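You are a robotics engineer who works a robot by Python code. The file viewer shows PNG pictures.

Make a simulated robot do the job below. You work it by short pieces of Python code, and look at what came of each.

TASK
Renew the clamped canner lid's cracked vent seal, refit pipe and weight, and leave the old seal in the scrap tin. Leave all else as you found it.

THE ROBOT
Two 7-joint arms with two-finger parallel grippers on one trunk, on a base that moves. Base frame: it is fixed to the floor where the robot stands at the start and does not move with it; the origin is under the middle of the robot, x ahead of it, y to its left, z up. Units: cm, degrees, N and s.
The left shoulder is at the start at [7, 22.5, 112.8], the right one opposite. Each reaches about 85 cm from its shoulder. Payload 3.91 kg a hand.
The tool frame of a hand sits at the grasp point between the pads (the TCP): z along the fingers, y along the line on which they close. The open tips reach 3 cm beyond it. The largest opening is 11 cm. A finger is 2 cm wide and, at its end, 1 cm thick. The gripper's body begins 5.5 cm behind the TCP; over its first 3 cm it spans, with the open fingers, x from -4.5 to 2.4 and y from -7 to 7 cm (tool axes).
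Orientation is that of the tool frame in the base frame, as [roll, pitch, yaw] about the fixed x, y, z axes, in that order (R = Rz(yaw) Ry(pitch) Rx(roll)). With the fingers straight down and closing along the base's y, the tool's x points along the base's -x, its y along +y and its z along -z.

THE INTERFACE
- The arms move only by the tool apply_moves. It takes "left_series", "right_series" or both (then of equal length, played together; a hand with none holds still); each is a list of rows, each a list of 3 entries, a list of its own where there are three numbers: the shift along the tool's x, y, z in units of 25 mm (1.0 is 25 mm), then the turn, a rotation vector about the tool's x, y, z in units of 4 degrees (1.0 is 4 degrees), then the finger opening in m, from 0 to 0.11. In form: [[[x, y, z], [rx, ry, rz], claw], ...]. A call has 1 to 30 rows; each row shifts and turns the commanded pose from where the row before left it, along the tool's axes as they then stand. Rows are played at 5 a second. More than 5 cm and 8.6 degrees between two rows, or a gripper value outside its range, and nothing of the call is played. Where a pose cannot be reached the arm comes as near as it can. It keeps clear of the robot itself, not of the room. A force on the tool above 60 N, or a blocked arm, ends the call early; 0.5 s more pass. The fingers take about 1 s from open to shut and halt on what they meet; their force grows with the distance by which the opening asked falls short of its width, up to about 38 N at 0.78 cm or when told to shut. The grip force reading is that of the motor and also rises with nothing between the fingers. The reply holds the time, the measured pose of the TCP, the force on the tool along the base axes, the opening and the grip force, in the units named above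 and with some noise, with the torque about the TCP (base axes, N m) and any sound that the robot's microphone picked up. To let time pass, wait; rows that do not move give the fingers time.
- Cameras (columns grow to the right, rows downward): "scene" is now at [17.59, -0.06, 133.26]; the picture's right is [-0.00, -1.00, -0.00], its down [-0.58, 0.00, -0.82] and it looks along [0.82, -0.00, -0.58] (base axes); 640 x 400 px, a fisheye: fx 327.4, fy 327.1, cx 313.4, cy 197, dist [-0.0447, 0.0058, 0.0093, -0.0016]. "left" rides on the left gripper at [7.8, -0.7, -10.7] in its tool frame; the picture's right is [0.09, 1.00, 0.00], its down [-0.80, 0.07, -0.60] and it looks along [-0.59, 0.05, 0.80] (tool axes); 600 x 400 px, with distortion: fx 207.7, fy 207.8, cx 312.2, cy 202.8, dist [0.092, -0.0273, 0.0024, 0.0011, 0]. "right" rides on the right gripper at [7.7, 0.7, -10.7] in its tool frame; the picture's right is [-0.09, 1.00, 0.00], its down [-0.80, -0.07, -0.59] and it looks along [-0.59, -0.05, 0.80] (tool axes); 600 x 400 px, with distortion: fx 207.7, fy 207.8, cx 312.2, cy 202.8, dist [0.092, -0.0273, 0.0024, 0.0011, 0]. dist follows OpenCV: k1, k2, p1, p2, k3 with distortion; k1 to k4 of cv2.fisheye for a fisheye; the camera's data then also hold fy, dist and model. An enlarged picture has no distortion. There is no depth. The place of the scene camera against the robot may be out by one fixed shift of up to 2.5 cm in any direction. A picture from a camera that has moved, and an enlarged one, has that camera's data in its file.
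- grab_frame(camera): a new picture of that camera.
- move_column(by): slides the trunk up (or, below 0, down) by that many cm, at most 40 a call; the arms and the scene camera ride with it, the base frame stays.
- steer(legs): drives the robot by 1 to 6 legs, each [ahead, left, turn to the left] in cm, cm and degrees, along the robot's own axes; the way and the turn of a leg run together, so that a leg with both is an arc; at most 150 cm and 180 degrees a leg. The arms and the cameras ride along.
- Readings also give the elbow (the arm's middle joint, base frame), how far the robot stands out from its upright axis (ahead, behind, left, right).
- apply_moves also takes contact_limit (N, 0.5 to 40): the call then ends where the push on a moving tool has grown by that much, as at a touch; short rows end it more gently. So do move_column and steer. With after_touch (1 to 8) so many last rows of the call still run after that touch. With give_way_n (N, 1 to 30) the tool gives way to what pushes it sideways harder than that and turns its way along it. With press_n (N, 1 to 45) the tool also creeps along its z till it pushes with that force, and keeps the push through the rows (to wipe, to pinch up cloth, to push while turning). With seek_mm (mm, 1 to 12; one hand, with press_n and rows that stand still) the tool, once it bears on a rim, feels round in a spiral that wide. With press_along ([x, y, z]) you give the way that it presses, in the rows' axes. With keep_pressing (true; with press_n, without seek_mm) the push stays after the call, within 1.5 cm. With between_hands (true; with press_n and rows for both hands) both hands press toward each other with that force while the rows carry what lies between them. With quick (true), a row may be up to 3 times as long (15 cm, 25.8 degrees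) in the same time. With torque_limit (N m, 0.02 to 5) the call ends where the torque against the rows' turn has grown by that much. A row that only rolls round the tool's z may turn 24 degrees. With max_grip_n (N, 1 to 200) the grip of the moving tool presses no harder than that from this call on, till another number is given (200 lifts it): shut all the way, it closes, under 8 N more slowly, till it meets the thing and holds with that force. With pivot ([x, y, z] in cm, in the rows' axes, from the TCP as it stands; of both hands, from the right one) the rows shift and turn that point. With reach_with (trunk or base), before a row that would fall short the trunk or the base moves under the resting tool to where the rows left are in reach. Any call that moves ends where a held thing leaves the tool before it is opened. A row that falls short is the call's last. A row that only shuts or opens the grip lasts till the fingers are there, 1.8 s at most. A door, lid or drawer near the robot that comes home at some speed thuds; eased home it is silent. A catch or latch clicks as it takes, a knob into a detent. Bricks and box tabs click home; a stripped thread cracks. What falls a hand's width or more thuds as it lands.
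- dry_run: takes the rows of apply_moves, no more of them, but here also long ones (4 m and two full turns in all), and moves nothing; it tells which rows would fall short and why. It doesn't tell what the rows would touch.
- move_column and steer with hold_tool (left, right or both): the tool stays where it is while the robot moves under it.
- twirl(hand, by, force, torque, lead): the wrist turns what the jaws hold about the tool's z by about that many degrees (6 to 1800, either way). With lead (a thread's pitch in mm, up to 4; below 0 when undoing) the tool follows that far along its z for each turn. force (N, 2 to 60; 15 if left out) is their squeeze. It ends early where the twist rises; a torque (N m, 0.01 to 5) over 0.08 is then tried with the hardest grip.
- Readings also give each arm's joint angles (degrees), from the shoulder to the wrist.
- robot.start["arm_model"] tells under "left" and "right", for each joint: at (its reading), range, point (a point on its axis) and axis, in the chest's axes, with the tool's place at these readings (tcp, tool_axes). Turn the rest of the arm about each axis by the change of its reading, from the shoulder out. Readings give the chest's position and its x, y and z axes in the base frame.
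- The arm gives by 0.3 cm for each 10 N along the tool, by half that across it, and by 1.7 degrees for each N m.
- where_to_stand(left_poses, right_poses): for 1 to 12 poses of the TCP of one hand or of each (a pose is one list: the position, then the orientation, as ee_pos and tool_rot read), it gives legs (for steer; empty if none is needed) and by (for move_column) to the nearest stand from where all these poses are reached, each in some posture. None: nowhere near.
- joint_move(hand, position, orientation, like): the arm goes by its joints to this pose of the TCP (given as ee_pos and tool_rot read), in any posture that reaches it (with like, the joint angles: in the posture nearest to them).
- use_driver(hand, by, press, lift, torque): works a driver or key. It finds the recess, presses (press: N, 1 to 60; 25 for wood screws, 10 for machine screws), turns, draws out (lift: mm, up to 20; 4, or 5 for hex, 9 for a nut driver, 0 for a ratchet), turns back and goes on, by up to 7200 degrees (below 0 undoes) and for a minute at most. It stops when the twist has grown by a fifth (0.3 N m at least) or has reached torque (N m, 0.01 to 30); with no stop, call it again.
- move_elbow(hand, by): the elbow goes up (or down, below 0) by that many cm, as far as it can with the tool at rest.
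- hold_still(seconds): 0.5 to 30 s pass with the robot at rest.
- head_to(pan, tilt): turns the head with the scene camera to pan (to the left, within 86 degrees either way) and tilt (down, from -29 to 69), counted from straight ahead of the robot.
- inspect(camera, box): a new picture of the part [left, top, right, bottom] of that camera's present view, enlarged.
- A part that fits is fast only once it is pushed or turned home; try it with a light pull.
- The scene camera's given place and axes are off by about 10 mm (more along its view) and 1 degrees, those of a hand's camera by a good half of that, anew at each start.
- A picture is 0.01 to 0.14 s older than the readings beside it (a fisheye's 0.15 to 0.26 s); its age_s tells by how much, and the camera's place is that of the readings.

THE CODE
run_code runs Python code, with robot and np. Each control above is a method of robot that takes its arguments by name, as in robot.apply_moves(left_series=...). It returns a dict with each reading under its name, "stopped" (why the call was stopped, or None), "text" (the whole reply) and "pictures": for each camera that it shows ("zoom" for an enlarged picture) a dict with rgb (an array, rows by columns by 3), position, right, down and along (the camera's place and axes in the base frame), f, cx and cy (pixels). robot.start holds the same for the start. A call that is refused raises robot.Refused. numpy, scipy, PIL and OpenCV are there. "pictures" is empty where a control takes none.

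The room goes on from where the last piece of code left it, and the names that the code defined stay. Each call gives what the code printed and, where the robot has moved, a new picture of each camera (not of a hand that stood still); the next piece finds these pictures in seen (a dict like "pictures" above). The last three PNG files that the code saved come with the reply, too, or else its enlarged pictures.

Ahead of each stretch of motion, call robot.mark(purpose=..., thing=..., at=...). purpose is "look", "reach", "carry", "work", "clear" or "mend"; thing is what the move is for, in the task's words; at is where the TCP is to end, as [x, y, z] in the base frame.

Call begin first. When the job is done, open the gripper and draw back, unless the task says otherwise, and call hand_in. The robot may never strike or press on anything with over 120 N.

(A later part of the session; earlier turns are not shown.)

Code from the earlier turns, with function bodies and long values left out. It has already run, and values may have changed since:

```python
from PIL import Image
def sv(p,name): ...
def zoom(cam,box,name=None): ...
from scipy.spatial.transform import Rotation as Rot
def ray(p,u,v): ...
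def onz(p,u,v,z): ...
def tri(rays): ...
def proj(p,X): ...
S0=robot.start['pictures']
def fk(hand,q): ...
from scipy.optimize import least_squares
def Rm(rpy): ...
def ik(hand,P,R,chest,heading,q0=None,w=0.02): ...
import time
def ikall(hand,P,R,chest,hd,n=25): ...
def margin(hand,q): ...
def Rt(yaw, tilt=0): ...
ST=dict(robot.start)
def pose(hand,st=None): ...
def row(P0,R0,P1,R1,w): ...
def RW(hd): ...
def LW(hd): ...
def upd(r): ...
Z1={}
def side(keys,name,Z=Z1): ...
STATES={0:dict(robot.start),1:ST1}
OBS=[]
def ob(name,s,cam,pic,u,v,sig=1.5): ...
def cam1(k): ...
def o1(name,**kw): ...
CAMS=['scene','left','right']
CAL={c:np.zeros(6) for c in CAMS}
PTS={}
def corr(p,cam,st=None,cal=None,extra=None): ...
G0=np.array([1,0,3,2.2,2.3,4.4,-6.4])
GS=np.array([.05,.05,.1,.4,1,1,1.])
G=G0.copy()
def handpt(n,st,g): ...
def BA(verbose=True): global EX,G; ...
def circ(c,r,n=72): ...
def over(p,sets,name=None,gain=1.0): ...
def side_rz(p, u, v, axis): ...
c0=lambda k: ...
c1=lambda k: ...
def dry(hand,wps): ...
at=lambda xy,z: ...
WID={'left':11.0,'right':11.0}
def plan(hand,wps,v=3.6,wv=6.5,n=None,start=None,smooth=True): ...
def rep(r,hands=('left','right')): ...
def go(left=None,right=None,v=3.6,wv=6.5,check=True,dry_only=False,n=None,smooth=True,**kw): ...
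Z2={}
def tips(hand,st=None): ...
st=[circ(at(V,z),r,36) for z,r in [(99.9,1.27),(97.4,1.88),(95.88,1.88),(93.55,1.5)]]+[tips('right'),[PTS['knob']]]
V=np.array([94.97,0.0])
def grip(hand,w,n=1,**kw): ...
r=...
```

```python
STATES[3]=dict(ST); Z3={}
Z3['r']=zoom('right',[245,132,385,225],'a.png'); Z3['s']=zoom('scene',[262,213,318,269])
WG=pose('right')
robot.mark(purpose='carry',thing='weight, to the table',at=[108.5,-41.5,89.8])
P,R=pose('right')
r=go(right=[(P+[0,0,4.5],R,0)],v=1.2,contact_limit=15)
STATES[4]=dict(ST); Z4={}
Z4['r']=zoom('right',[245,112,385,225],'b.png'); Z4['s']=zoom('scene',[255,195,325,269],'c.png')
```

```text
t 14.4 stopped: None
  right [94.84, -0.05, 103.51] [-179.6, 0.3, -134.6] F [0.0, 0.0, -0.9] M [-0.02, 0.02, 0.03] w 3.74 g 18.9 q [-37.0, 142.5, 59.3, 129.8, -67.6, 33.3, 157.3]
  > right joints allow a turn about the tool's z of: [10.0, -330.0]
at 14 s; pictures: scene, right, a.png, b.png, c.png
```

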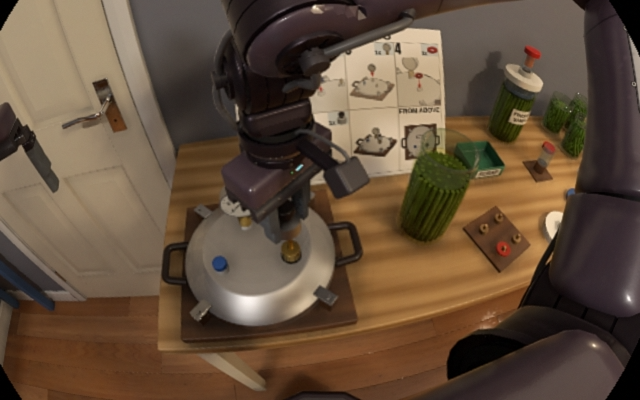

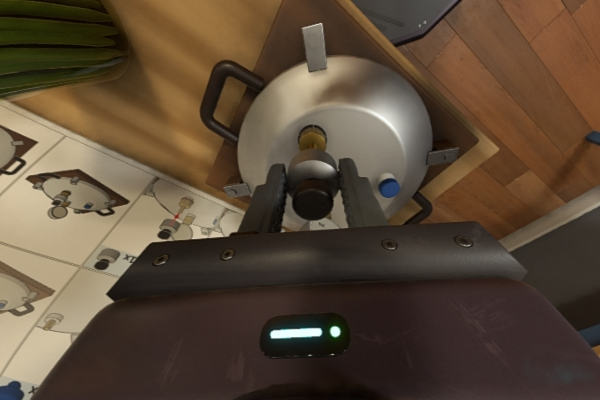

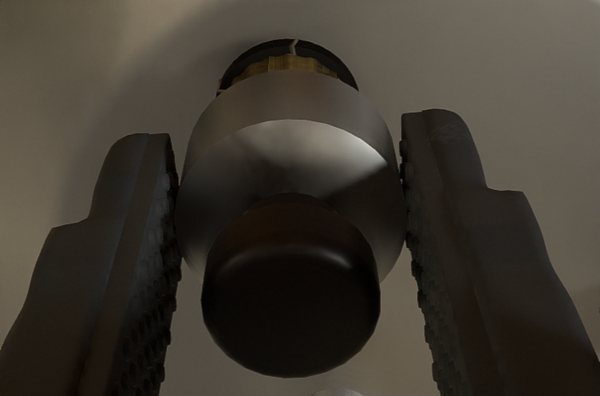

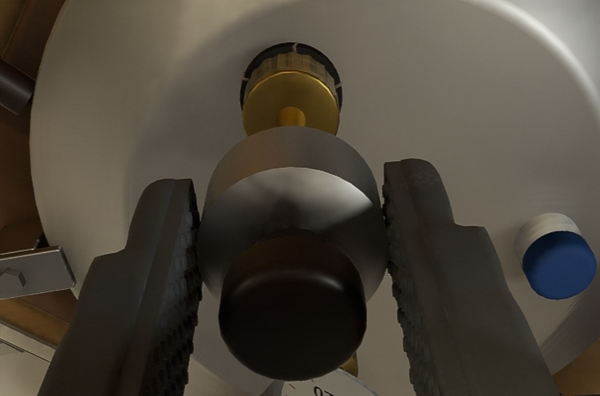

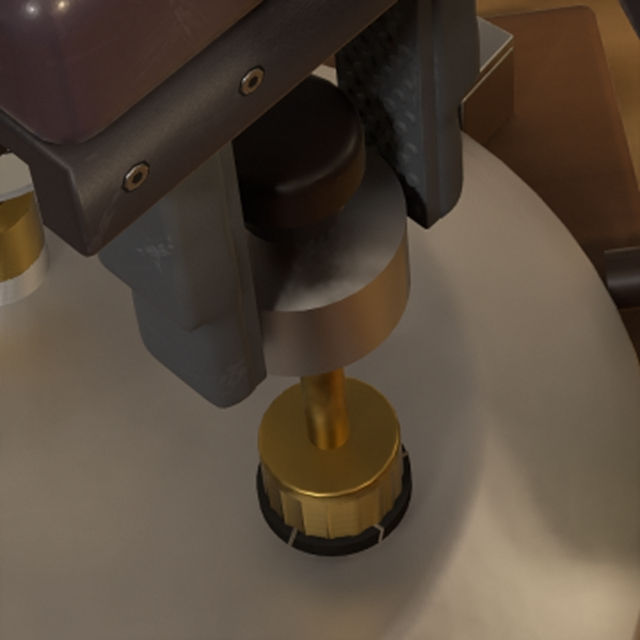

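```python
print('pegboard corners',[onz(c1('pegs'),u,v,86.5) for u,v in [(264,90),(573,349),(27,214),(323,506)]])
CMD={'right':(np.array([94.83,0.0,103.55]),pose('right')[1]),'left':(np.array([92.06,35.33,113.73]),Rt(25))}
print(pose('left')[0],ST['left_tool_rot'])
def go(left=None,right=None,v=3.6,wv=6.5,check=True,dry_only=False,n=None,smooth=True,**kw):
    W={h:w for h,w in (('left',left),('right',right)) if w}
    n=n or max(len(plan(h,w,v,wv,start=CMD[h],smooth=smooth)[0]) for h,w in W.items())
    a={h+'_series':plan(h,w,v,wv,n,start=CMD[h],smooth=smooth)[0] for h,w in W.items()}
    if check or dry_only:
        t=robot.dry_run(**a)['text']
        if dry_only or 'every row' not in t or 'short' in t: print(n,'rows; dry:',t); return None
    r=upd(robot.apply_moves(**a,**kw))
    for h,w in W.items():
        WID[h]=w[-1][2]; CMD[h]=pose(h) if r['stopped'] else (np.array(w[-1][0],float),w[-1][1])
    rep(r,W.keys()); return r
PK=np.array([108.7,-44.5])
rw=[(np.array([97,-6,111]),Rt(41),0),(np.array([101,-22,113]),Rt(27),0),(np.array([106.5,-38,110.5]),Rt(12),0),(at(PK+[-.3,.8],101),Rt(6),0),(at(PK,91.2),Rt(5),0)]
lw=[(np.array([94,14,112.5]),Rt(-45),7),(at(V+[0,2.5],108.5),Rt(-90),5.5),(at(V,103.5),Rt(-100),5)]
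r=go(left=lw,right=rw,wv=7.5)
```

```text
pegboard corners [array([106.28, -41.74,  86.5 ]), array([ 95.95, -46.46,  86.5 ]), array([101.79, -31.79,  86.5 ]), array([ 91.44, -36.45,  86.5 ])]
[ 92.1   35.35 113.64] [180.0, -0.1, -155.0]
t 19.6 stopped: None
  left [94.87, 0.04, 103.42] [-179.8, -0.1, 80.0] F [0.0, -0.4, 0.5] M [0.01, -0.01, 0.0] w 4.98 g 0.0 q [141.9, -12.5, -115.1, 95.1, -45.3, 46.8, 80.5]
  right [108.73, -44.64, 91.13] [179.7, 0.0, -175.1] F [-0.6, -0.3, -0.5] M [-0.04, -0.02, 0.02] w 3.74 g 18.4 q [16.4, 116.6, -44.8, 98.6, -59.8, 21.5, 110.5]
  > left joints allow a turn about the tool's z of: [0.0, -110.0]
  > right joints allow a turn about the tool's z of: [70.0, -310.0]
at 20 s; pictures: scene, right, left
```

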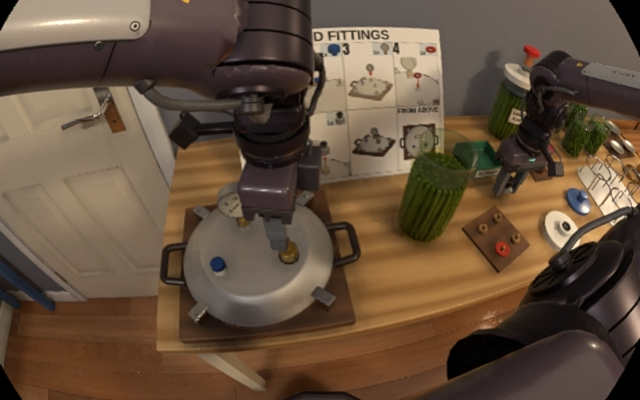

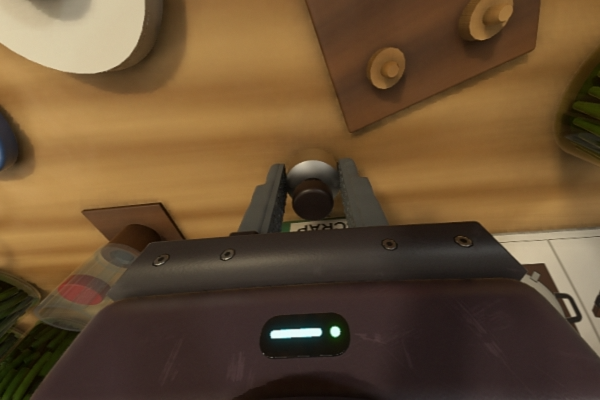

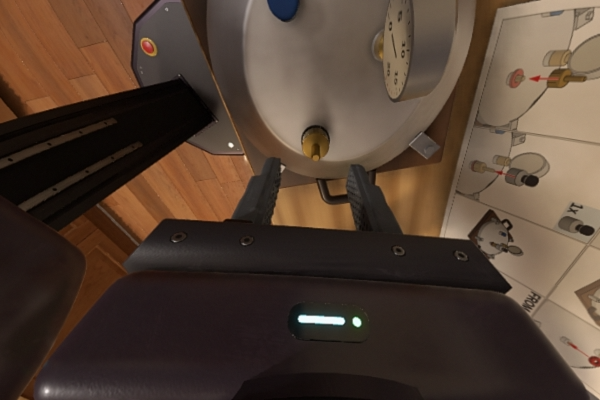

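```python
STATES[5]=dict(ST); Z5={}
Z5['l']=zoom('left',[255,110,375,190],'a.png'); Z5['s']=zoom('scene',[245,185,330,270],'b.png'); Z5['lw']=zoom('left',[225,0,465,165],'c.png')
Z5['r']=zoom('right',[335,0,535,135])
r=go(right=[(at(PK,88.9),Rt(5),0)],n=10,contact_limit=2.5)
```

```text
t 21.7 stopped: stopped in row 8 (right hand): the force on the tool changed by as much as was asked; the commanded pose now lies on the row's line, as far along as the tool got
  right [108.79, -44.53, 89.61] [179.8, 0.0, -175.3] F [0.8, -0.3, -0.7] M [-0.02, 0.02, -0.02] w 3.74 g 18.7 q [15.8, 114.8, -45.5, 98.1, -58.6, 19.9, 110.7]
  > right joints allow a turn about the tool's z of: [60.0, -310.0]
  > stopped in row 8 (right hand): the force on the tool changed by as much as was asked; the commanded pose now lies on the row's line, as far along as the tool got
at 22 s; pictures: scene, right, a.png, b.png, c.png
```

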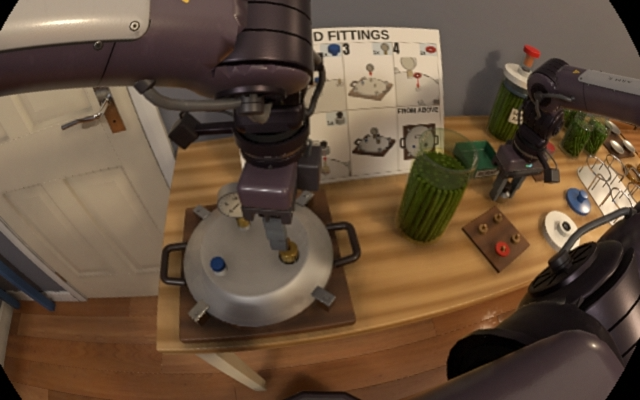

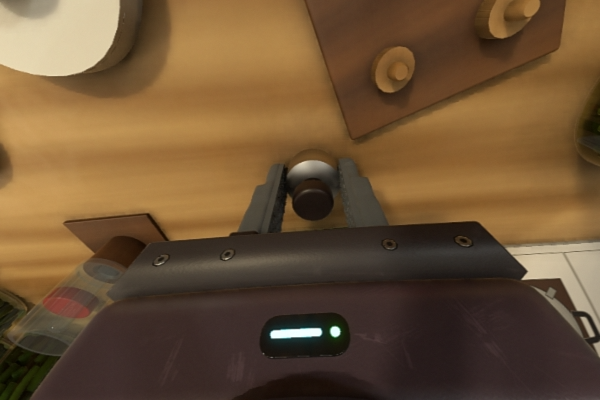

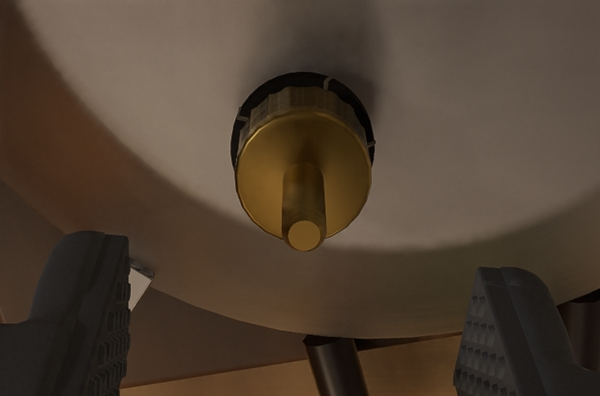

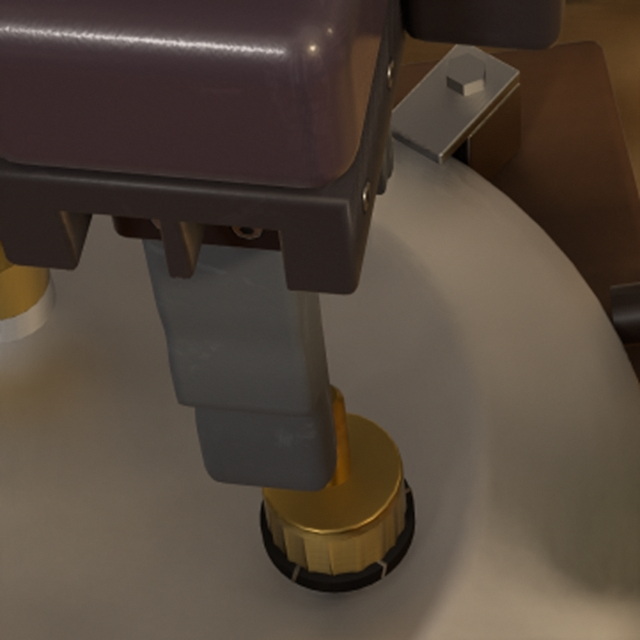

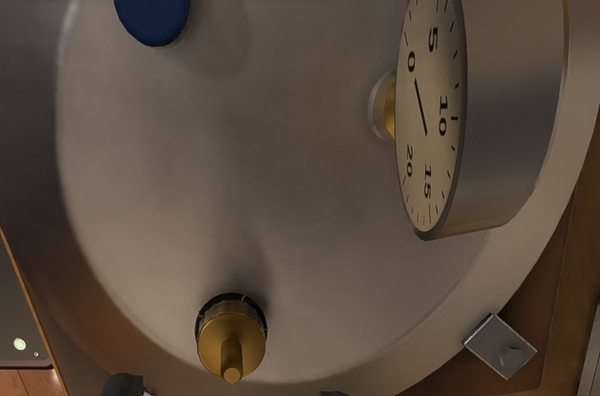

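```python
STATES[6]=dict(ST); Z6={}; PKpose=pose('right')
Z6['s']=zoom('scene',[485,160,535,210],'a.png'); Z6['r']=zoom('right',[245,132,385,225],'b.png')
sv(Z5['r'],'c.png')
ob('BR',5,'left',Z5['lw'],514,357); ob('BR',5,'scene',Z5['s'],465,69)
ob('BRa',5,'left',Z5['lw'],494,314); ob('BRb',5,'left',Z5['lw'],464,344); ob('BRb',5,'scene',Z5['s'],441,158)
ob('ntail',5,'left',Z5['lw'],426,135); ob('ntip',5,'left',Z5['lw'],416,79)
ob('nuttop',5,'left',Z5['l'],304,177); ob('nuttop',5,'scene',Z5['s'],333,473); ob('nuttop',4,'scene',Z4['s'],330,437); ob('nuttop',4,'right',Z4['r'],292,116)
for n,uv in [((1,-1),(128,237)),((1,1),(479,267))]: ob(('left','f')+n,5,'left',Z5['l'],*uv,sig=2.5)
ob(('left','s',1,-1),5,'scene',Z5['s'],0,0,sig=1e3); OBS.pop()
BA()
```

```text
rms 1.3449639796588382
{'scene': array([ 0.28,  0.67,  0.02,  0.3 , -0.4 ,  0.4 ]), 'left': array([ 0.02,  0.31, -0.27,  0.07,  0.06, -0.36]), 'right': array([-0.08,  0.3 ,  0.14,  0.24,  0.01,  0.05]), 'shift': array([ 0.3 , -0.86, -1.01])}
G [ 0.97  0.06  2.94  2.3   2.52  4.6  -6.38]
  big BR 1 scene [-2.03 -3.57]
  big BR 1 scene [-3.09 -2.29]
  big ntip 1 right [-8.38  0.33]
  big pbnear 0 scene [-1.05  3.23]
  big ('right', 'f', 1, -1) 1 right [-2.03 -2.9 ]
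  big ('right', 'f', 1, 1) 1 right [ 2.17 -3.77]
  big ('right', 's', 1, 1) 0 scene [7.95 0.77]
  big ('right', 'f', 1, 1) 2 right [-2.16  6.24]
  big ('left', 'f', 1, -1) 5 left [-24.29   4.06]
  big ('left', 'f', 1, 1) 5 left [-32.06   4.19]
BL [106.07  15.95  91.26] [0.08 0.06 0.26]
BR [108.08  -2.98  91.15] [0.08 0.04 0.26]
BRa [106.9   -0.98  90.65] [0.1  0.04 0.28]
BRb [105.85  -2.3   90.69] [0.09 0.04 0.27]
FL [87.12 13.99 91.17] [0.08 0.07 0.26]
FR [88.95 -4.98 91.25] [0.07 0.04 0.25]
a5 [115.8    3.07  90.22] [0.11 0.06 0.26]
a6 [116.85  -6.93  90.27] [0.18 0.07 0.28]
blue [93.52 10.27 94.17] [0.07 0.06 0.26]
g56 [114.6   -2.11  87.2 ] [0.12 0.1  0.28]
g67 [115.73 -12.19  87.13] [0.3  0.12 0.5 ]
g78 [116.78 -22.23  87.09] [0.32 0.21 0.51]
knob [95.02 -0.   99.98] [0.04 0.02 0.25]
m67 [122.28 -11.56  98.51] [0.52 0.12 0.52]
m78 [123.21 -21.54  98.53] [0.53 0.27 0.52]
ntail [100.42   6.64  98.82] [0.05 0.04 0.25]
ntip [100.29   7.79  97.8 ] [0.06 0.04 0.25]
nuttop [95.12 -0.02 94.71] [0.05 0.03 0.25]
pbnear [ 91.63 -36.57  86.36] [0.1  0.1  0.26]
pegB [102.5  -40.28  88.7 ] [0.13 0.11 0.26]
pegL [100.49 -35.72  88.7 ] [0.12 0.1  0.26]
pegR [ 97.44 -42.64  88.63] [0.12 0.11 0.26]
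pegred [ 95.3  -37.97  88.78] [0.11 0.1  0.26]
at 22 s; pictures: a.png, b.png, c.png
```

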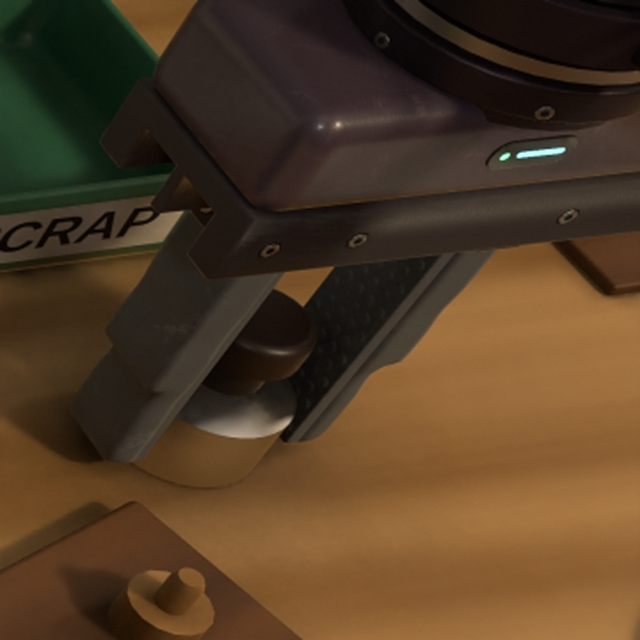

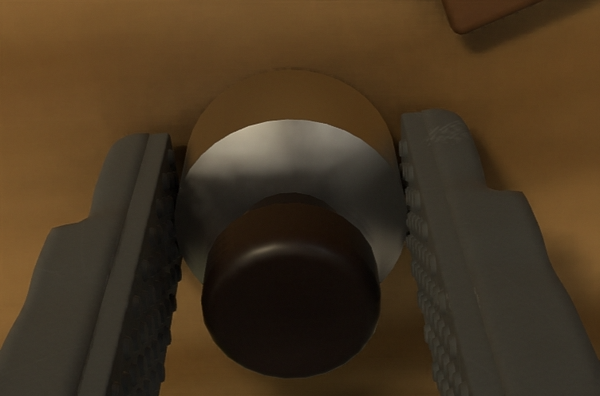

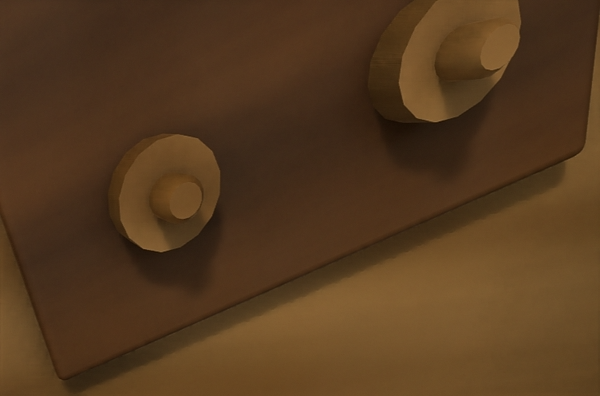

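```python
MOUNT={}
for h in('left','right'):
    p=S0[h]; P,R=pose(h,STATES[0]); MOUNT[h]=(R.T@(p['position']-P),R.T@np.c_[p['right'],p['down'],p['along']]); print(h,MOUNT[h][0])
def tcp_from(p,h):
    R=np.c_[p['right'],p['down'],p['along']]@MOUNT[h][1].T; return p['position']-R@MOUNT[h][0],R
def show(p,h): P,R=tcp_from(p,h); return P,Rot.from_matrix(R).as_euler('xyz',degrees=True)
for nm,p,h,s in [('Z1 l',Z1['lf1'],'left',1),('Z1 r',Z1['rf1'],'right',1),('Z2',Z2['r'],'right',2),('Z3',Z3['r'],'right',3),('Z4',Z4['r'],'right',4),('Z5l',Z5['l'],'left',5),('Z5lw',Z5['lw'],'left',5),('Z5r',Z5['r'],'right',5),('Z6r',Z6['r'],'right',6)]:
    print(nm,*show(p,h),STATES[s][h+'_ee_pos'],STATES[s][h+'_tool_rot'])
print(ST['left_ee_pos'],ST['left_tool_rot'])
for s in STATES: print(s,STATES[s]['chest position'],STATES[s]['chest axes'][2],STATES[s]['robot x, y, heading'])
g=robot.grab_frame(camera='left'); print(g.keys(),g['text']); print(show(g['pictures']['left'],'left'))
```

```text
left [  7.6   -0.75 -10.7 ]
right [  7.6    0.61 -10.62]
Z1 l [ 92.15  35.2  113.71] [ 179.92   -0.18 -155.15] [92.11, 35.33, 113.64] [180.0, -0.1, -155.0]
Z1 r [106.43  -5.16 113.19] [ 179.86   -0.05 -155.03] [106.48, -5.27, 113.05] [179.9, -0.1, -155.0]
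Z2 [ 94.81  -0.   104.75] [-179.87   -0.22 -135.32] [95.0, -0.05, 104.72] [179.9, -0.3, -135.4]
Z3 [94.61 -0.15 99.29] [-179.54    0.35 -134.66] [94.8, -0.15, 99.22] [-179.5, 0.3, -134.6]
Z4 [ 94.65  -0.21 103.75] [-179.58    0.38 -134.58] [94.84, -0.05, 103.51] [-179.6, 0.3, -134.6]
Z5l [ 95.18   0.19 103.6 ] [-179.81    0.01   79.9 ] [94.87, 0.04, 103.42] [-179.8, -0.1, 80.0]
Z5lw [ 95.18   0.19 103.6 ] [-179.81    0.01   79.9 ] [94.87, 0.04, 103.42] [-179.8, -0.1, 80.0]
Z5r [108.44 -44.45  91.25] [ 179.62    0.02 -175.14] [108.73, -44.64, 91.13] [179.7, 0.0, -175.1]
Z6r [108.58 -44.35  89.72] [ 179.71    0.19 -175.23] [108.79, -44.53, 89.61] [179.8, 0.0, -175.3]
[94.86, 0.05, 103.42] [-179.7, -0.1, 80.0]
0 [0.55, -0.08, 112.76] [0.0038, -0.0002, 1.0] [0.08, 0.04, -0.2]
1 [56.46, -2.74, 117.9] [0.0035, 0.0014, 1.0] [55.96, -2.88, 25.0]
2 [56.45, -2.72, 117.85] [0.0034, 0.0016, 1.0] [55.96, -2.88, 25.0]
3 [56.51, -2.75, 117.9] [0.0039, 0.0014, 1.0] [55.96, -2.88, 25.0]
4 [56.45, -2.73, 117.9] [0.0034, 0.0015, 1.0] [55.96, -2.88, 25.0]
5 [56.51, -3.28, 117.69] [0.0039, -0.0018, 1.0] [55.96, -2.88, 25.0]
6 [56.51, -3.28, 117.69] [0.0039, -0.0018, 1.0] [55.96, -2.88, 25.0]
dict_keys(['stopped', 'text', 'taken', 'pictures']) taken
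(array([ 95.17,   0.19, 103.6 ]), array([-179.79,    0.  ,   79.9 ]))
at 22 s; pictures: none, as the robot has not moved
```

```python
print([z[k]['position'] for z,k in((Z1,'vent'),(Z2,'s'),(Z3,'s'),(Z4,'s'),(Z5,'s'),(Z6,'s'))])
HP={(0,'left'):S0['left'],(0,'right'):S0['right'],(1,'left'):Z1['lf1'],(1,'right'):Z1['rf1'],(2,'right'):Z2['r'],(3,'right'):Z3['r'],(4,'right'):Z4['r'],(5,'left'):Z5['l'],(5,'right'):Z5['r'],(6,'right'):Z6['r']}
for h,m in(('left',[7.8,-.7,-10.7]),('right',[7.7,.7,-10.7])):
    Rs=Rot.from_matrix([pose(h,STATES[s])[1].T@np.c_[p['right'],p['down'],p['along']] for (s,hh),p in HP.items() if hh==h])
    MOUNT[h]=(np.array(m),Rs.mean().as_matrix())
def mv(p,c):
    Rc=np.c_[p['right'],p['down'],p['along']]; pos=np.array(p['position'])+Rc@c[:3]; Rc=Rc@Rot.from_rotvec(np.radians(c[3:])).as_matrix()
    q=dict(p); q.update(position=pos,right=Rc[:,0],down=Rc[:,1],along=Rc[:,2]); return q
def hlocal(n,w,g): return np.array([n[2]*g[0],n[3]*(w/2+g[1]),g[2]] if n[1]=='f' else [g[3],n[3]*g[4+n[2]],g[6]])
EXS=np.array([.07,.07,.07,.08,.08,.08])
def BA(verbose=True,only=None):
    global G,EX
    names=sorted({o[0] for o in OBS if isinstance(o[0],str)})
    for n in names:
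        if n not in PTS: PTS[n]=tri([ray(corr(o[3],o[2],STATES[o[1]]),o[4],o[5]) for o in OBS if o[0]==n])[0]
    views=sorted({(o[1],o[2]) for o in OBS}|{(o[1],o[0][0]) for o in OBS if not isinstance(o[0],str)})
    def unpack(x):
        cal={c:x[6*i:6*i+6] for i,c in enumerate(CAMS)}; cal['shift']=x[18:21]; g=x[21:28]
        ex={v:x[28+6*i:34+6*i] for i,v in enumerate(views)}; k=28+6*len(views)
        return cal,g,ex,{n:x[k+3*i:k+3*i+3] for i,n in enumerate(names)}
    def f(x):
        cal,g,ex,pts=unpack(x); r=[]; cache={}
        hp={v:tcp_from(mv(HP[v],ex[v]),v[1]) for v in views if v[1]!='scene'}
        for n,s,cam,p,u,v,sig in OBS:
            key=(s,cam)
            if key not in cache: cache[key]=corr(mv(p if cam=='scene' else HP[key],ex[key]),cam,STATES[s],cal)
            if isinstance(n,str): X=pts[n]
            else: P,R=hp[(s,n[0])]; X=P+R@hlocal(n,STATES[s][n[0]+'_width'],g)
            q=cache[key]; X=X-q['position']; z=X@q['along']
            r+=[(p['cx']+p['f']*(X@q['right'])/z-u)/sig,(p['cy']+p['f']*(X@q['down'])/z-v)/sig]
        pr=[cal['scene']/[.8,.8,1.2,.8,.8,.8],cal['left']/[.4,.4,.6,.5,.5,.5],cal['right']/[.4,.4,.6,.5,.5,.5],cal['shift']/1.0,(g-G0)/GS]+[ex[v]/EXS for v in views]+[(hp[v][0]-STATES[v[0]][v[1]+'_ee_pos'])/.1 for v in hp]
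        return np.r_[r,np.concatenate(pr)]
    x0=np.r_[np.concatenate([CAL[c] for c in CAMS]),CAL['shift'],G,np.concatenate([EX.get(v,np.zeros(6)) for v in views]),np.concatenate([PTS[n] for n in names])]
    s=least_squares(f,x0,loss='soft_l1',f_scale=2,max_nfev=10)
    cal,G,EX,pts=unpack(s.x); CAL.update(cal); PTS.update(pts)
    cov=np.linalg.inv(s.jac.T@s.jac); _,_,_,sd=unpack(np.sqrt(np.diag(cov)))
    res=s.fun[:2*len(OBS)].reshape(-1,2)
    if verbose:
        print('rms',res.std()); print(CAL); print('G',G)
        for o,e in zip(OBS,res):
            if np.linalg.norm(e)>2.8: print('  big',o[0],o[1],o[2],e*o[6])
        for n in (only or names): print(n,PTS[n],sd[n])
def cc(p,s,cam): return corr(mv(p,EX.get((s,cam),np.zeros(6))),cam,STATES[s])
def hpose(s,h): return tcp_from(mv(HP[(s,h)],EX.get((s,h),np.zeros(6))),h)
ob('pegB',5,'right',Z5['r'],185,201); ob('pegL',5,'right',Z5['r'],499,47)
G0[2]=2.95; GS[2]=0.1
t0=time.time(); BA(only=['knob','nuttop','pegred','BR']); print(time.time()-t0)
P,R=hpose(5,'left'); print(P,'nut top in left tool',R.T@(PTS['nuttop']-P))
N=PTS['nuttop']
st=[circ(at(N,z),r,36) for z,r in [(N[2],1.28),(93.45,1.5),(93.05,1.5),(97.6,0.36)]]
over(cc(Z5['l'],5,'left'),st,'a.png',1.6); over(cc(Z5['s'],5,'scene'),st,'b.png',1.2); over(cc(Z4['r'],4,'right'),st,'c.png',1.6)
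print(side_rz(cc(Z5['l'],5,'left'),304,235,N))
```

```text
[array([ 71.36,  -1.25, 135.33]), array([ 71.35,  -1.23, 135.28]), array([ 71.42,  -1.26, 135.32]), array([ 71.34,  -1.23, 135.33]), array([ 71.41,  -1.68, 135.37]), array([ 71.41,  -1.69, 135.37])]
rms 1.2633430246276405
{'scene': array([ 0.29,  0.69,  0.03,  0.31, -0.4 ,  0.4 ]), 'left': array([-0.17,  0.43, -0.24,  0.08,  0.08, -0.33]), 'right': array([-0.06,  0.34,  0.13,  0.24,  0.01,  0.04]), 'shift': array([ 0.29, -0.86, -1.03])}
G [ 0.97  0.08  2.99  2.39  2.52  4.6  -6.34]
  big ntip 1 right [-8.73 -0.31]
  big ('right', 's', 1, -1) 1 right [-0.77 -6.36]
  big ('right', 's', 0, -1) 1 right [-1.58 -4.56]
  big ('right', 's', 0, 1) 1 right [-0.55 -5.09]
  big ('right', 's', 1, 1) 1 right [-0.01 -4.59]
  big ('right', 's', 1, 1) 0 scene [8.65 1.75]
  big ('left', 's', 1, -1) 1 left [ 0.75 -6.32]
  big ('left', 's', 0, -1) 1 left [-0.23 -5.61]
  big ('left', 's', 0, 1) 1 left [-1.62 -4.5 ]
  big ('left', 's', 1, 1) 1 left [-1.68 -3.94]
  big ('right', 'f', -1, -1) 2 right [ 2.56 -6.02]
  big pegB 5 right [0.33 6.17]
  big pegL 5 right [-0.18 10.95]
knob [95.02  0.   99.97] [0.04 0.04 0.12]
nuttop [95.1  -0.03 94.72] [0.06 0.04 0.14]
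pegred [ 95.3  -37.97  88.78] [0.1  0.09 0.14]
BR [108.08  -2.99  91.15] [0.08 0.05 0.14]
1.2857725620269775
[ 94.92   0.1  103.56] nut top in left tool [-0.1   0.24  8.84]
[ 0.09 97.53]
at 22 s; pictures: a.png, b.png, c.png
```

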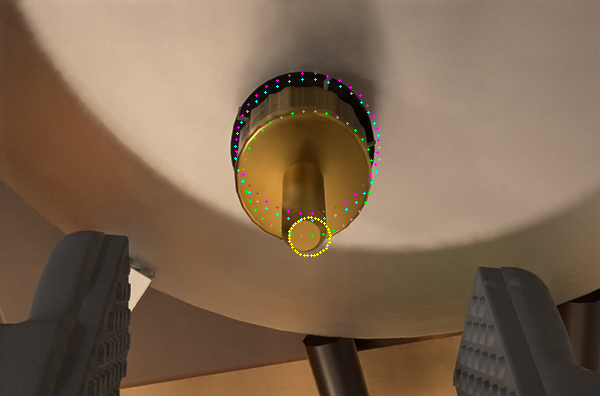

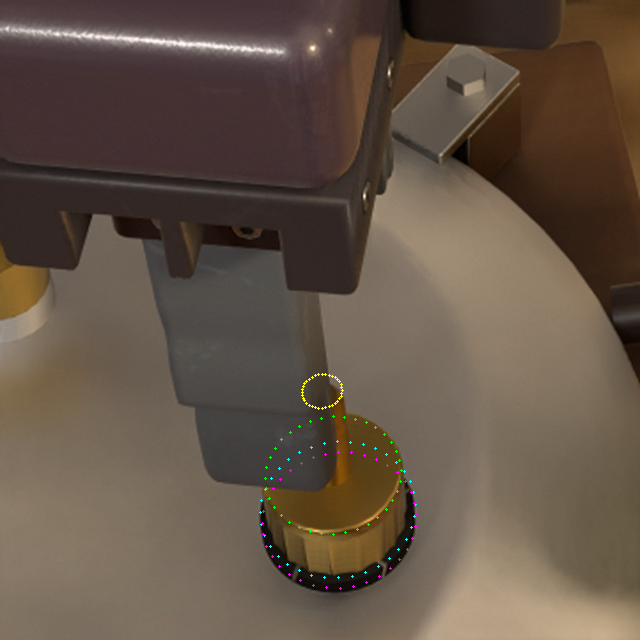

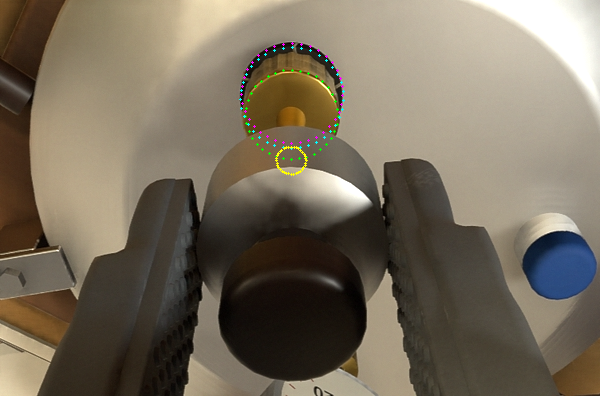

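```python
BA(only=['knob','nuttop','pegred'])
V=np.array([95.05,-0.02])
robot.mark(purpose='clear',thing='weight',at=[104,-31,112])
r=grip('right',6.0)
Z6['r2']=zoom('right',[245,132,385,225],'a.png')
robot.mark(purpose='reach',thing='vent pipe',at=[95.05,0,96.7])
off=at(V,96.7)-hpose(5,'left')[0]; print(off)
r=go(left=[(CMD['left'][0]+off,Rt(-100),3.7)],right=[(at(PK,96),Rt(5),6),(np.array([107.5,-42,108]),Rt(14),5.5),(np.array([104,-31,112]),Rt(28),5)])
STATES[7]=dict(ST); Z7={}
Z7['l']=zoom('left',[265,130,365,197],'b.png'); Z7['s']=zoom('scene',[255,205,325,275],'c.png')
```

```text
rms 0.7760384708948208
{'scene': array([ 0.52,  0.83,  0.04,  0.37, -0.39,  0.46]), 'left': array([-0.17,  0.47, -0.31,  0.07,  0.07, -0.25]), 'right': array([-0.07,  0.4 ,  0.04,  0.46,  0.11,  0.1 ]), 'shift': array([ 0.34, -0.65, -0.83])}
G [ 0.97  0.1   2.97  2.36  2.53  4.62 -6.43]
  big ntip 1 right [-8.35  0.14]
  big ('right', 's', 1, 1) 0 scene [7.42 0.68]
  big ('right', 'f', -1, -1) 2 right [ 1.3  -4.71]
knob [ 94.93  -0.03 100.05] [0.04 0.04 0.11]
nuttop [95.02 -0.04 94.82] [0.05 0.04 0.14]
pegred [ 95.13 -37.96  88.92] [0.09 0.09 0.14]
t 22.2 stopped: None
  right [108.75, -44.57, 89.59] [179.6, -0.1, -175.2] F [0.0, 0.0, -0.1] M [0.01, 0.0, 0.01] w 5.98 g 0.1 q [15.8, 114.8, -45.6, 98.1, -58.6, 20.0, 110.6]
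  > right joints allow a turn about the tool's z of: [60.0, -310.0]
[ 0.13 -0.1  -6.81]
t 25.0 stopped: None
  left [94.83, -0.06, 96.68] [-179.7, 0.2, 80.0] F [-0.2, 0.5, 0.0] M [0.0, 0.01, -0.02] w 3.71 g 0.0 q [131.1, -14.7, -116.0, 94.6, -48.5, 36.6, 79.0]
  right [103.78, -30.86, 112.02] [-180.0, -0.4, -151.9] F [0.2, -0.8, 1.1] M [-0.01, 0.0, 0.01] w 4.95 g 0.1 q [19.3, 139.9, -13.8, 116.7, -76.4, 46.3, 104.3]
  > left joints allow a turn about the tool's z of: [0.0, -110.0]
  > right joints allow a turn about the tool's z of: [70.0, -280.0]
at 25 s; pictures: scene, right, left, a.png, b.png, c.png
```

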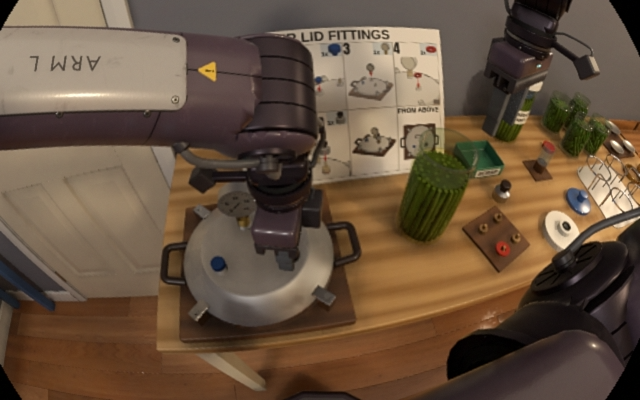

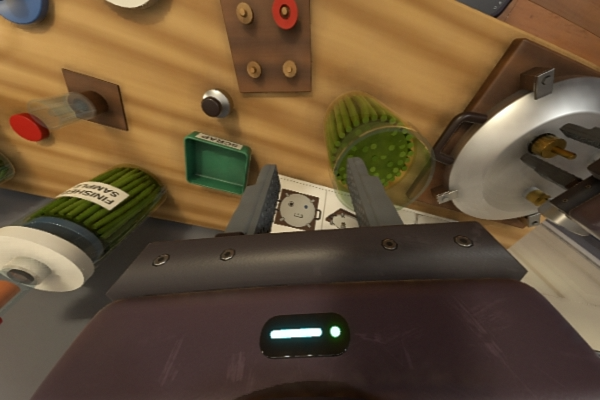

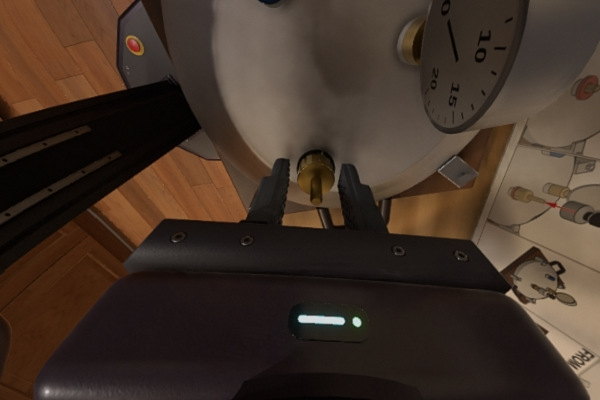

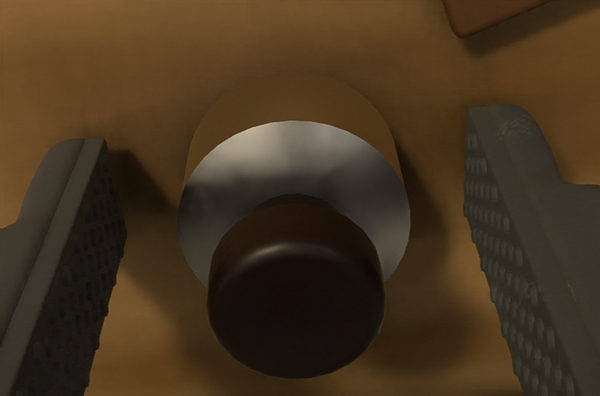

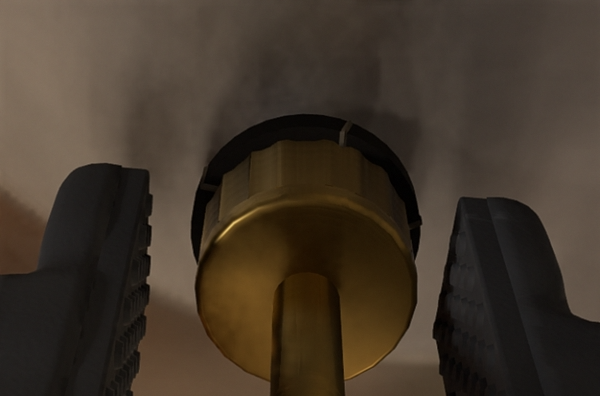

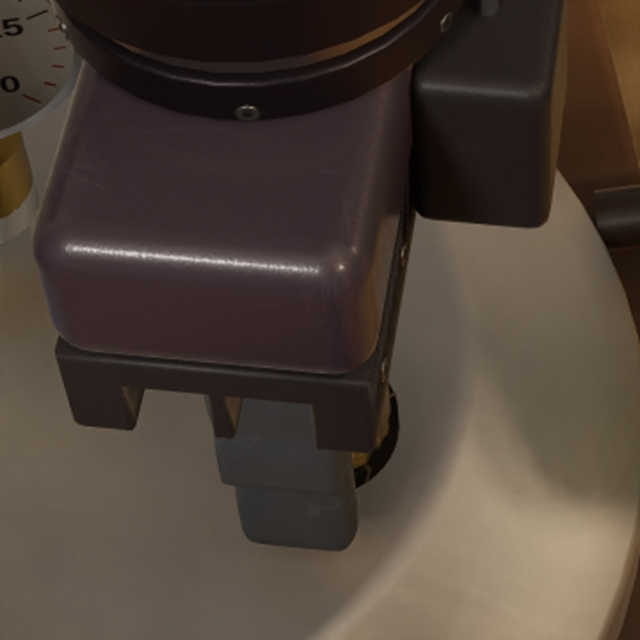

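```python
Z7['rv']=zoom('right',[505,115,595,175],'a.png'); Z7['rp']=zoom('right',[205,0,325,85],'b.png'); Z7['rt']=zoom('right',[150,85,300,200])
HP[(7,'left')]=Z7['l']; HP[(7,'right')]=Z7['rv']
ob('nuttop',7,'left',Z7['l'],306,297,sig=3)
for n,uv in [((1,-1),(148,170)),((1,1),(459,198))]: ob(('left','f')+n,7,'left',Z7['l'],*uv,sig=2.5)
BA(only=['knob','nuttop','pegred'])
P,R=hpose(7,'left'); N=PTS['nuttop']; print(P,'nut top in left tool',R.T@(N-P))
def tipsw(s,h): P,R=hpose(s,h); return [P+R@hlocal((h,'f',a,b),STATES[s][h+'_width'],G) for a in(1,-1) for b in (1,-1)]
st=[circ(at(N,z),r,36) for z,r in [(N[2],1.28),(N[2]-1.27,1.5),(N[2]-1.67,1.5),(N[2]+2.8,0.36)]]+[tipsw(7,'left')]
Image.fromarray(np.hstack([over(cc(Z7['l'],7,'left'),st,None,1.6),over(cc(Z7['rv'],7,'right'),st,None,1.4)])).save('c.png')
```

```text
rms 0.7722816280643148
{'scene': array([ 0.49,  0.81,  0.05,  0.38, -0.38,  0.46]), 'left': array([-0.17,  0.46, -0.31,  0.06,  0.08, -0.25]), 'right': array([-0.07,  0.39,  0.05,  0.45,  0.1 ,  0.1 ]), 'shift': array([ 0.33, -0.67, -0.86])}
G [ 0.97  0.1   2.98  2.37  2.53  4.62 -6.42]
  big ntip 1 right [-8.38  0.11]
  big ('right', 's', 1, 1) 0 scene [7.46 0.69]
  big ('right', 'f', -1, -1) 2 right [ 1.41 -4.74]
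knob [ 94.94  -0.04 100.04] [0.04 0.03 0.11]
nuttop [95.03 -0.06 94.84] [0.04 0.04 0.13]
pegred [ 95.14 -37.97  88.91] [0.09 0.09 0.14]
[94.96 -0.08 96.7 ] nut top in left tool [0.03 0.07 1.86]
at 25 s; pictures: a.png, b.png, c.png
```

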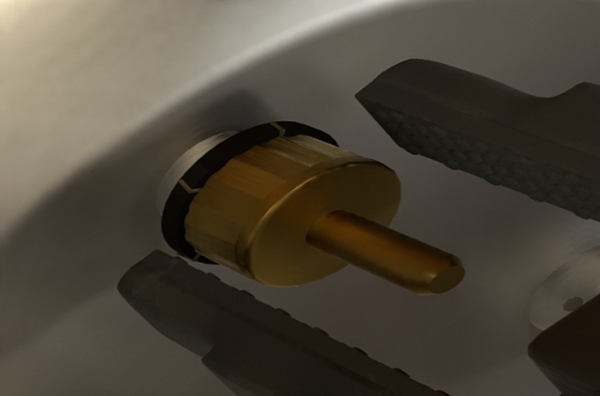

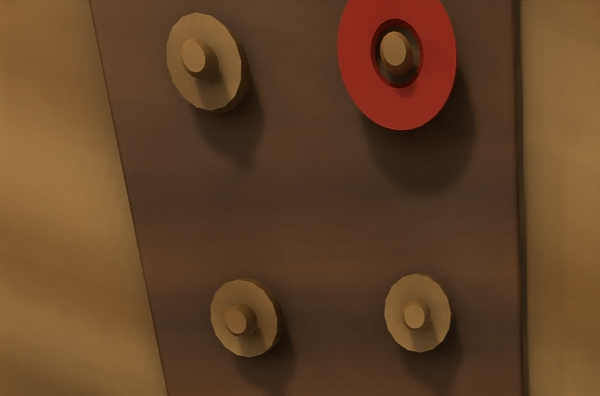

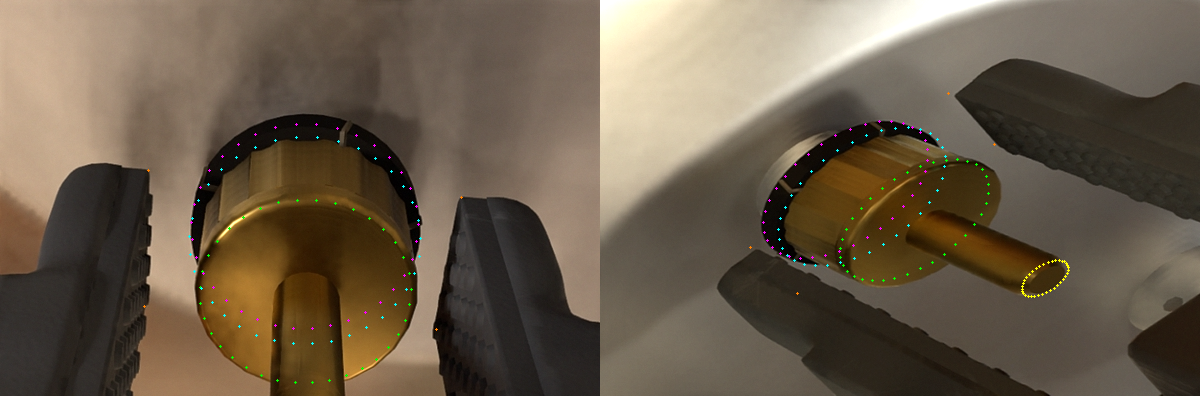

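```python
robot.mark(purpose='work',thing='vent pipe (unscrew)',at=[95.0,-0.05,97.0])
r=upd(robot.twirl(hand='left',by=-360,force=25,torque=0.8,lead=-1.5)); rep(r,['left'])
STATES[8]=dict(ST); Z8={}
Z8['l']=zoom('left',[265,130,365,210],'a.png'); Z8['rv']=zoom('right',[505,115,595,175],'b.png'); Z8['s']=zoom('scene',[255,205,325,275],'c.png')
```

```text
t 59.6 stopped: None
  left [94.96, 0.17, 97.05] [-179.7, -0.7, 141.4] F [-0.1, -0.2, 0.1] M [0.01, 0.04, 0.0] w 4.13 g 0.1 q [111.9, -10.7, -99.1, 88.3, -77.6, 22.3, 126.0]
  > fingers rolled: -360.0
  > strokes: 7
at 60 s; pictures: scene, left, a.png, b.png, c.png
```

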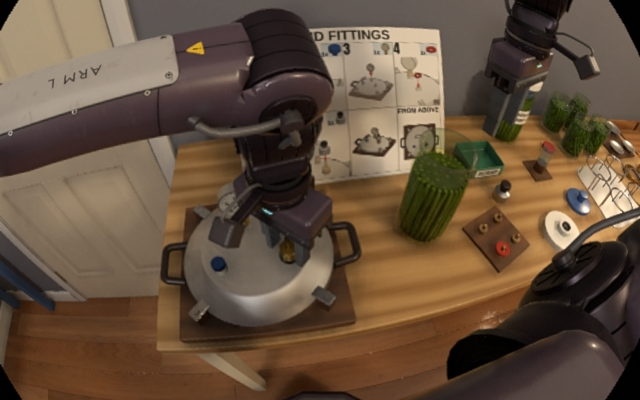

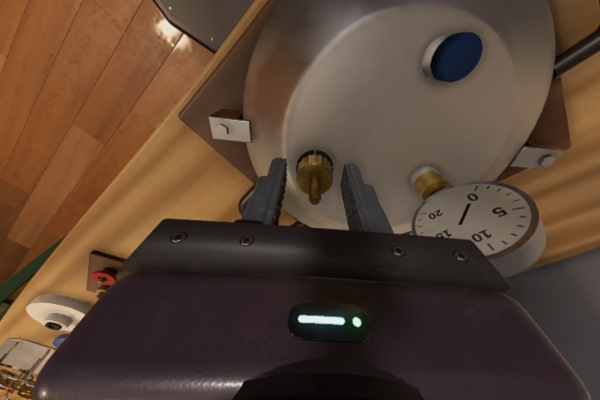

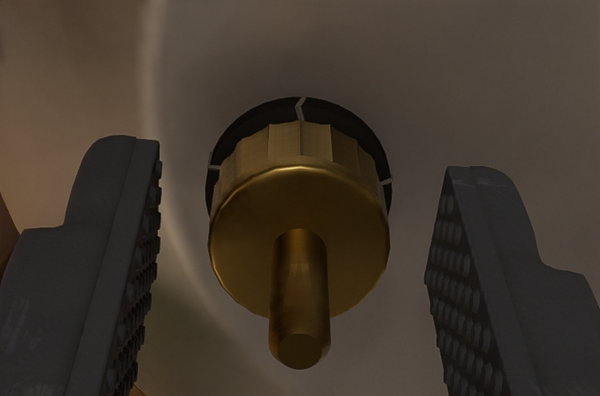

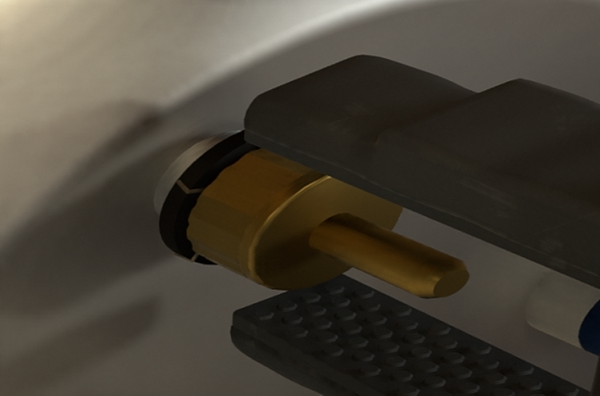

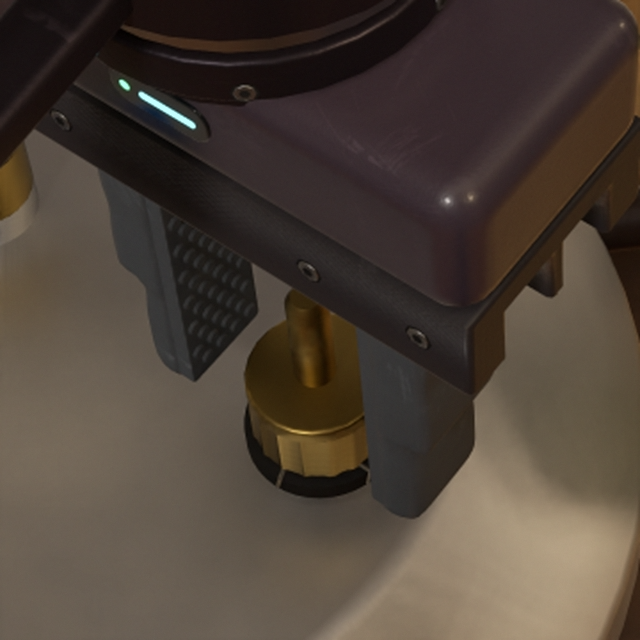

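```python
HP[(8,'left')]=Z8['l']; HP[(8,'right')]=Z8['rv']
ob('pipetip',7,'right',Z7['rv'],447,279); ob('pipetip',5,'left',Z5['l'],304,235); ob('nuttop',7,'right',Z7['rv'],326,226,sig=2.5)
ob('pipetip8',8,'right',Z8['rv'],451,282); ob('pipetip8',8,'left',Z8['l'],300,351)
# crack on the seal's top outer edge
ob('crack',8,'left',Z8['l'],297,107,sig=2.5); ob('crack',8,'scene',Z8['s'],278,478); ob('crack',7,'right',Z7['rv'],284,128,sig=2.5); ob('crack',5,'left',Z5['l'],237,119,sig=2.5)
ob(('left','f',-1,-1),7,'right',Z7['rv'],355,95,sig=2.5); ob(('left','f',-1,1),7,'right',Z7['rv'],158,250,sig=2.5)
ob(('left','f',1,1),8,'scene',Z8['s'],195,380,sig=2.5); ob(('left','f',-1,1),8,'scene',Z8['s'],258,312,sig=2.5)
ob(('left','s',1,-1),8,'scene',Z8['s'],418,338); ob(('left','s',0,-1),8,'scene',Z8['s'],309,271); ob(('left','s',0,1),8,'scene',Z8['s'],61,120)
for n,uv in dict(pegR=(193,55),pegred=(393,48),pegB=(235,321),pegL=(414,316)).items(): ob(n,7,'right',Z7['rp'],*uv)
BA(only=['knob','nuttop','pipetip','pipetip8','crack','pegred'])
P,R=hpose(8,'left'); print(P,Rot.from_matrix(R).as_euler('xyz',degrees=True),'tip in tool',R.T@(PTS['pipetip8']-P))
for a in (6,-6):
    print(robot.dry_run(left_series=[[[0,0,0],[0,0,a],0.04]]*14)['text'][:200])
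```

```text
rms 0.9964418313159888
{'scene': array([ 0.43,  0.79,  0.04,  0.33, -0.34,  0.45]), 'left': array([-0.18,  0.46, -0.27,  0.07,  0.09, -0.25]), 'right': array([-0.07,  0.39,  0.08,  0.45,  0.1 ,  0.08]), 'shift': array([ 0.34, -0.73, -0.86])}
G [ 0.97  0.09  2.98  2.35  2.53  4.61 -6.4 ]
  big BR 1 scene [-2.09 -3.72]
  big ntip 1 right [-8.6   0.19]
  big ('right', 's', 1, 1) 0 scene [7.59 0.8 ]
  big ('right', 'f', -1, -1) 2 right [ 1.59 -4.98]
  big crack 8 scene [7.35 3.8 ]
  big crack 7 right [ 6.45 19.2 ]
  big crack 5 left [13.4  -2.19]
knob [ 94.97  -0.04 100.03] [0.04 0.03 0.11]
nuttop [95.04 -0.02 94.94] [0.04 0.04 0.11]
pipetip [95.06 -0.01 97.6 ] [0.04 0.04 0.11]
pipetip8 [94.94 -0.1  97.72] [0.07 0.06 0.13]
crack [93.99  0.51 92.61] [0.06 0.06 0.14]
pegred [ 95.2  -38.02  88.86] [0.05 0.05 0.12]
[94.96 -0.12 96.98] [-179.71   -0.72  141.36] tip in tool [ 0.04 -0.   -0.74]
left hand would fall short: row 14 (row 14: the arm would meet the robot's body; short by 0.0 cm and 24.0 degrees; another posture of the arm reaches the last pose; with reach_with the robot looks for
left hand would fall short: row 3, 4, 5, 6, 7, 8, 9, 10 (row 3: joint 5, 7 at its end (1 is at the shoulder); short by 0.1 cm and 23.0 degrees; another posture of the arm reaches the last pose; with r
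at 60 s; pictures: scene
```

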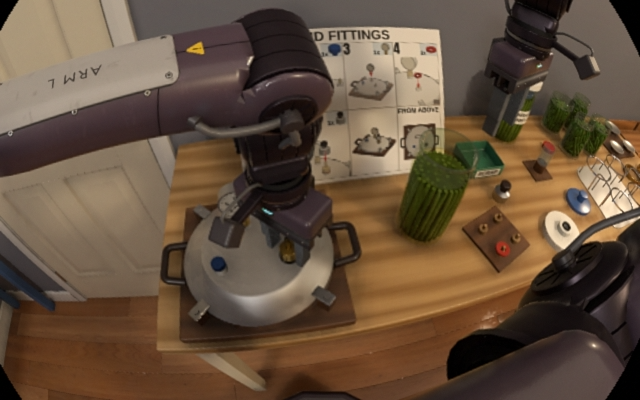

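```python
OBS[:]=[o for o in OBS if o[0]!='crack']
def roll(hand,deg,dz,w,tail=0,**kw):
    n=int(np.ceil(abs(deg)/24-1e-6))
    rows=[[[0,0,dz/n/2.5],[0,0,deg/n/4],w/100]]*n+[[[0,0,0],[0,0,0],w/100]]*tail
    t=robot.dry_run(**{hand+'_series':rows})['text']
    if 'every row' not in t: print('dry',t); return None
    r=upd(robot.apply_moves(**{hand+'_series':rows},**kw)); WID[hand]=w; rep(r,[hand]); return r
r=roll('left',260,0.1,3.7)
if r and not r['stopped']:
    Z8['l2']=zoom('left',[265,130,365,210],'a.png')
    r=grip('left',0,max_grip_n=20)
    r=roll('left',-285,-0.27,0,tail=2)
    Z8['l3']=zoom('left',[265,130,365,210],'b.png'); Z8['rv3']=zoom('right',[505,115,595,175],'c.png')
```

```text
t 62.3 stopped: None
  left [95.12, -0.03, 97.04] [179.4, 0.0, -118.9] F [-0.1, 1.3, -0.1] M [-0.03, 0.01, 0.02] w 3.74 g 0.2 q [131.4, -15.2, -116.1, 94.0, -48.7, 37.4, -120.3]
  > left joints allow a turn about the tool's z of: [0.0, -310.0]
t 63.6 stopped: None
  left [95.09, 0.09, 97.0] [179.3, -0.4, -118.3] F [1.8, -1.2, 0.0] M [0.05, -0.05, 0.01] w 2.61 g 18.1 q [131.2, -14.9, -116.1, 94.1, -48.7, 37.5, -119.9]
  > left joints allow a turn about the tool's z of: [0.0, -310.0]
t 66.5 stopped: None
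  left [94.98, 0.02, 97.19] [-179.9, -0.6, 166.5] F [1.9, -1.0, -2.7] M [-0.04, -0.07, 0.01] w 2.61 g 18.1 q [115.1, -10.9, -102.1, 89.5, -73.1, 25.1, 153.0]
  > left joints allow a turn about the tool's z of: [110.0, -20.0]
at 67 s; pictures: scene, left, a.png, b.png, c.png
```

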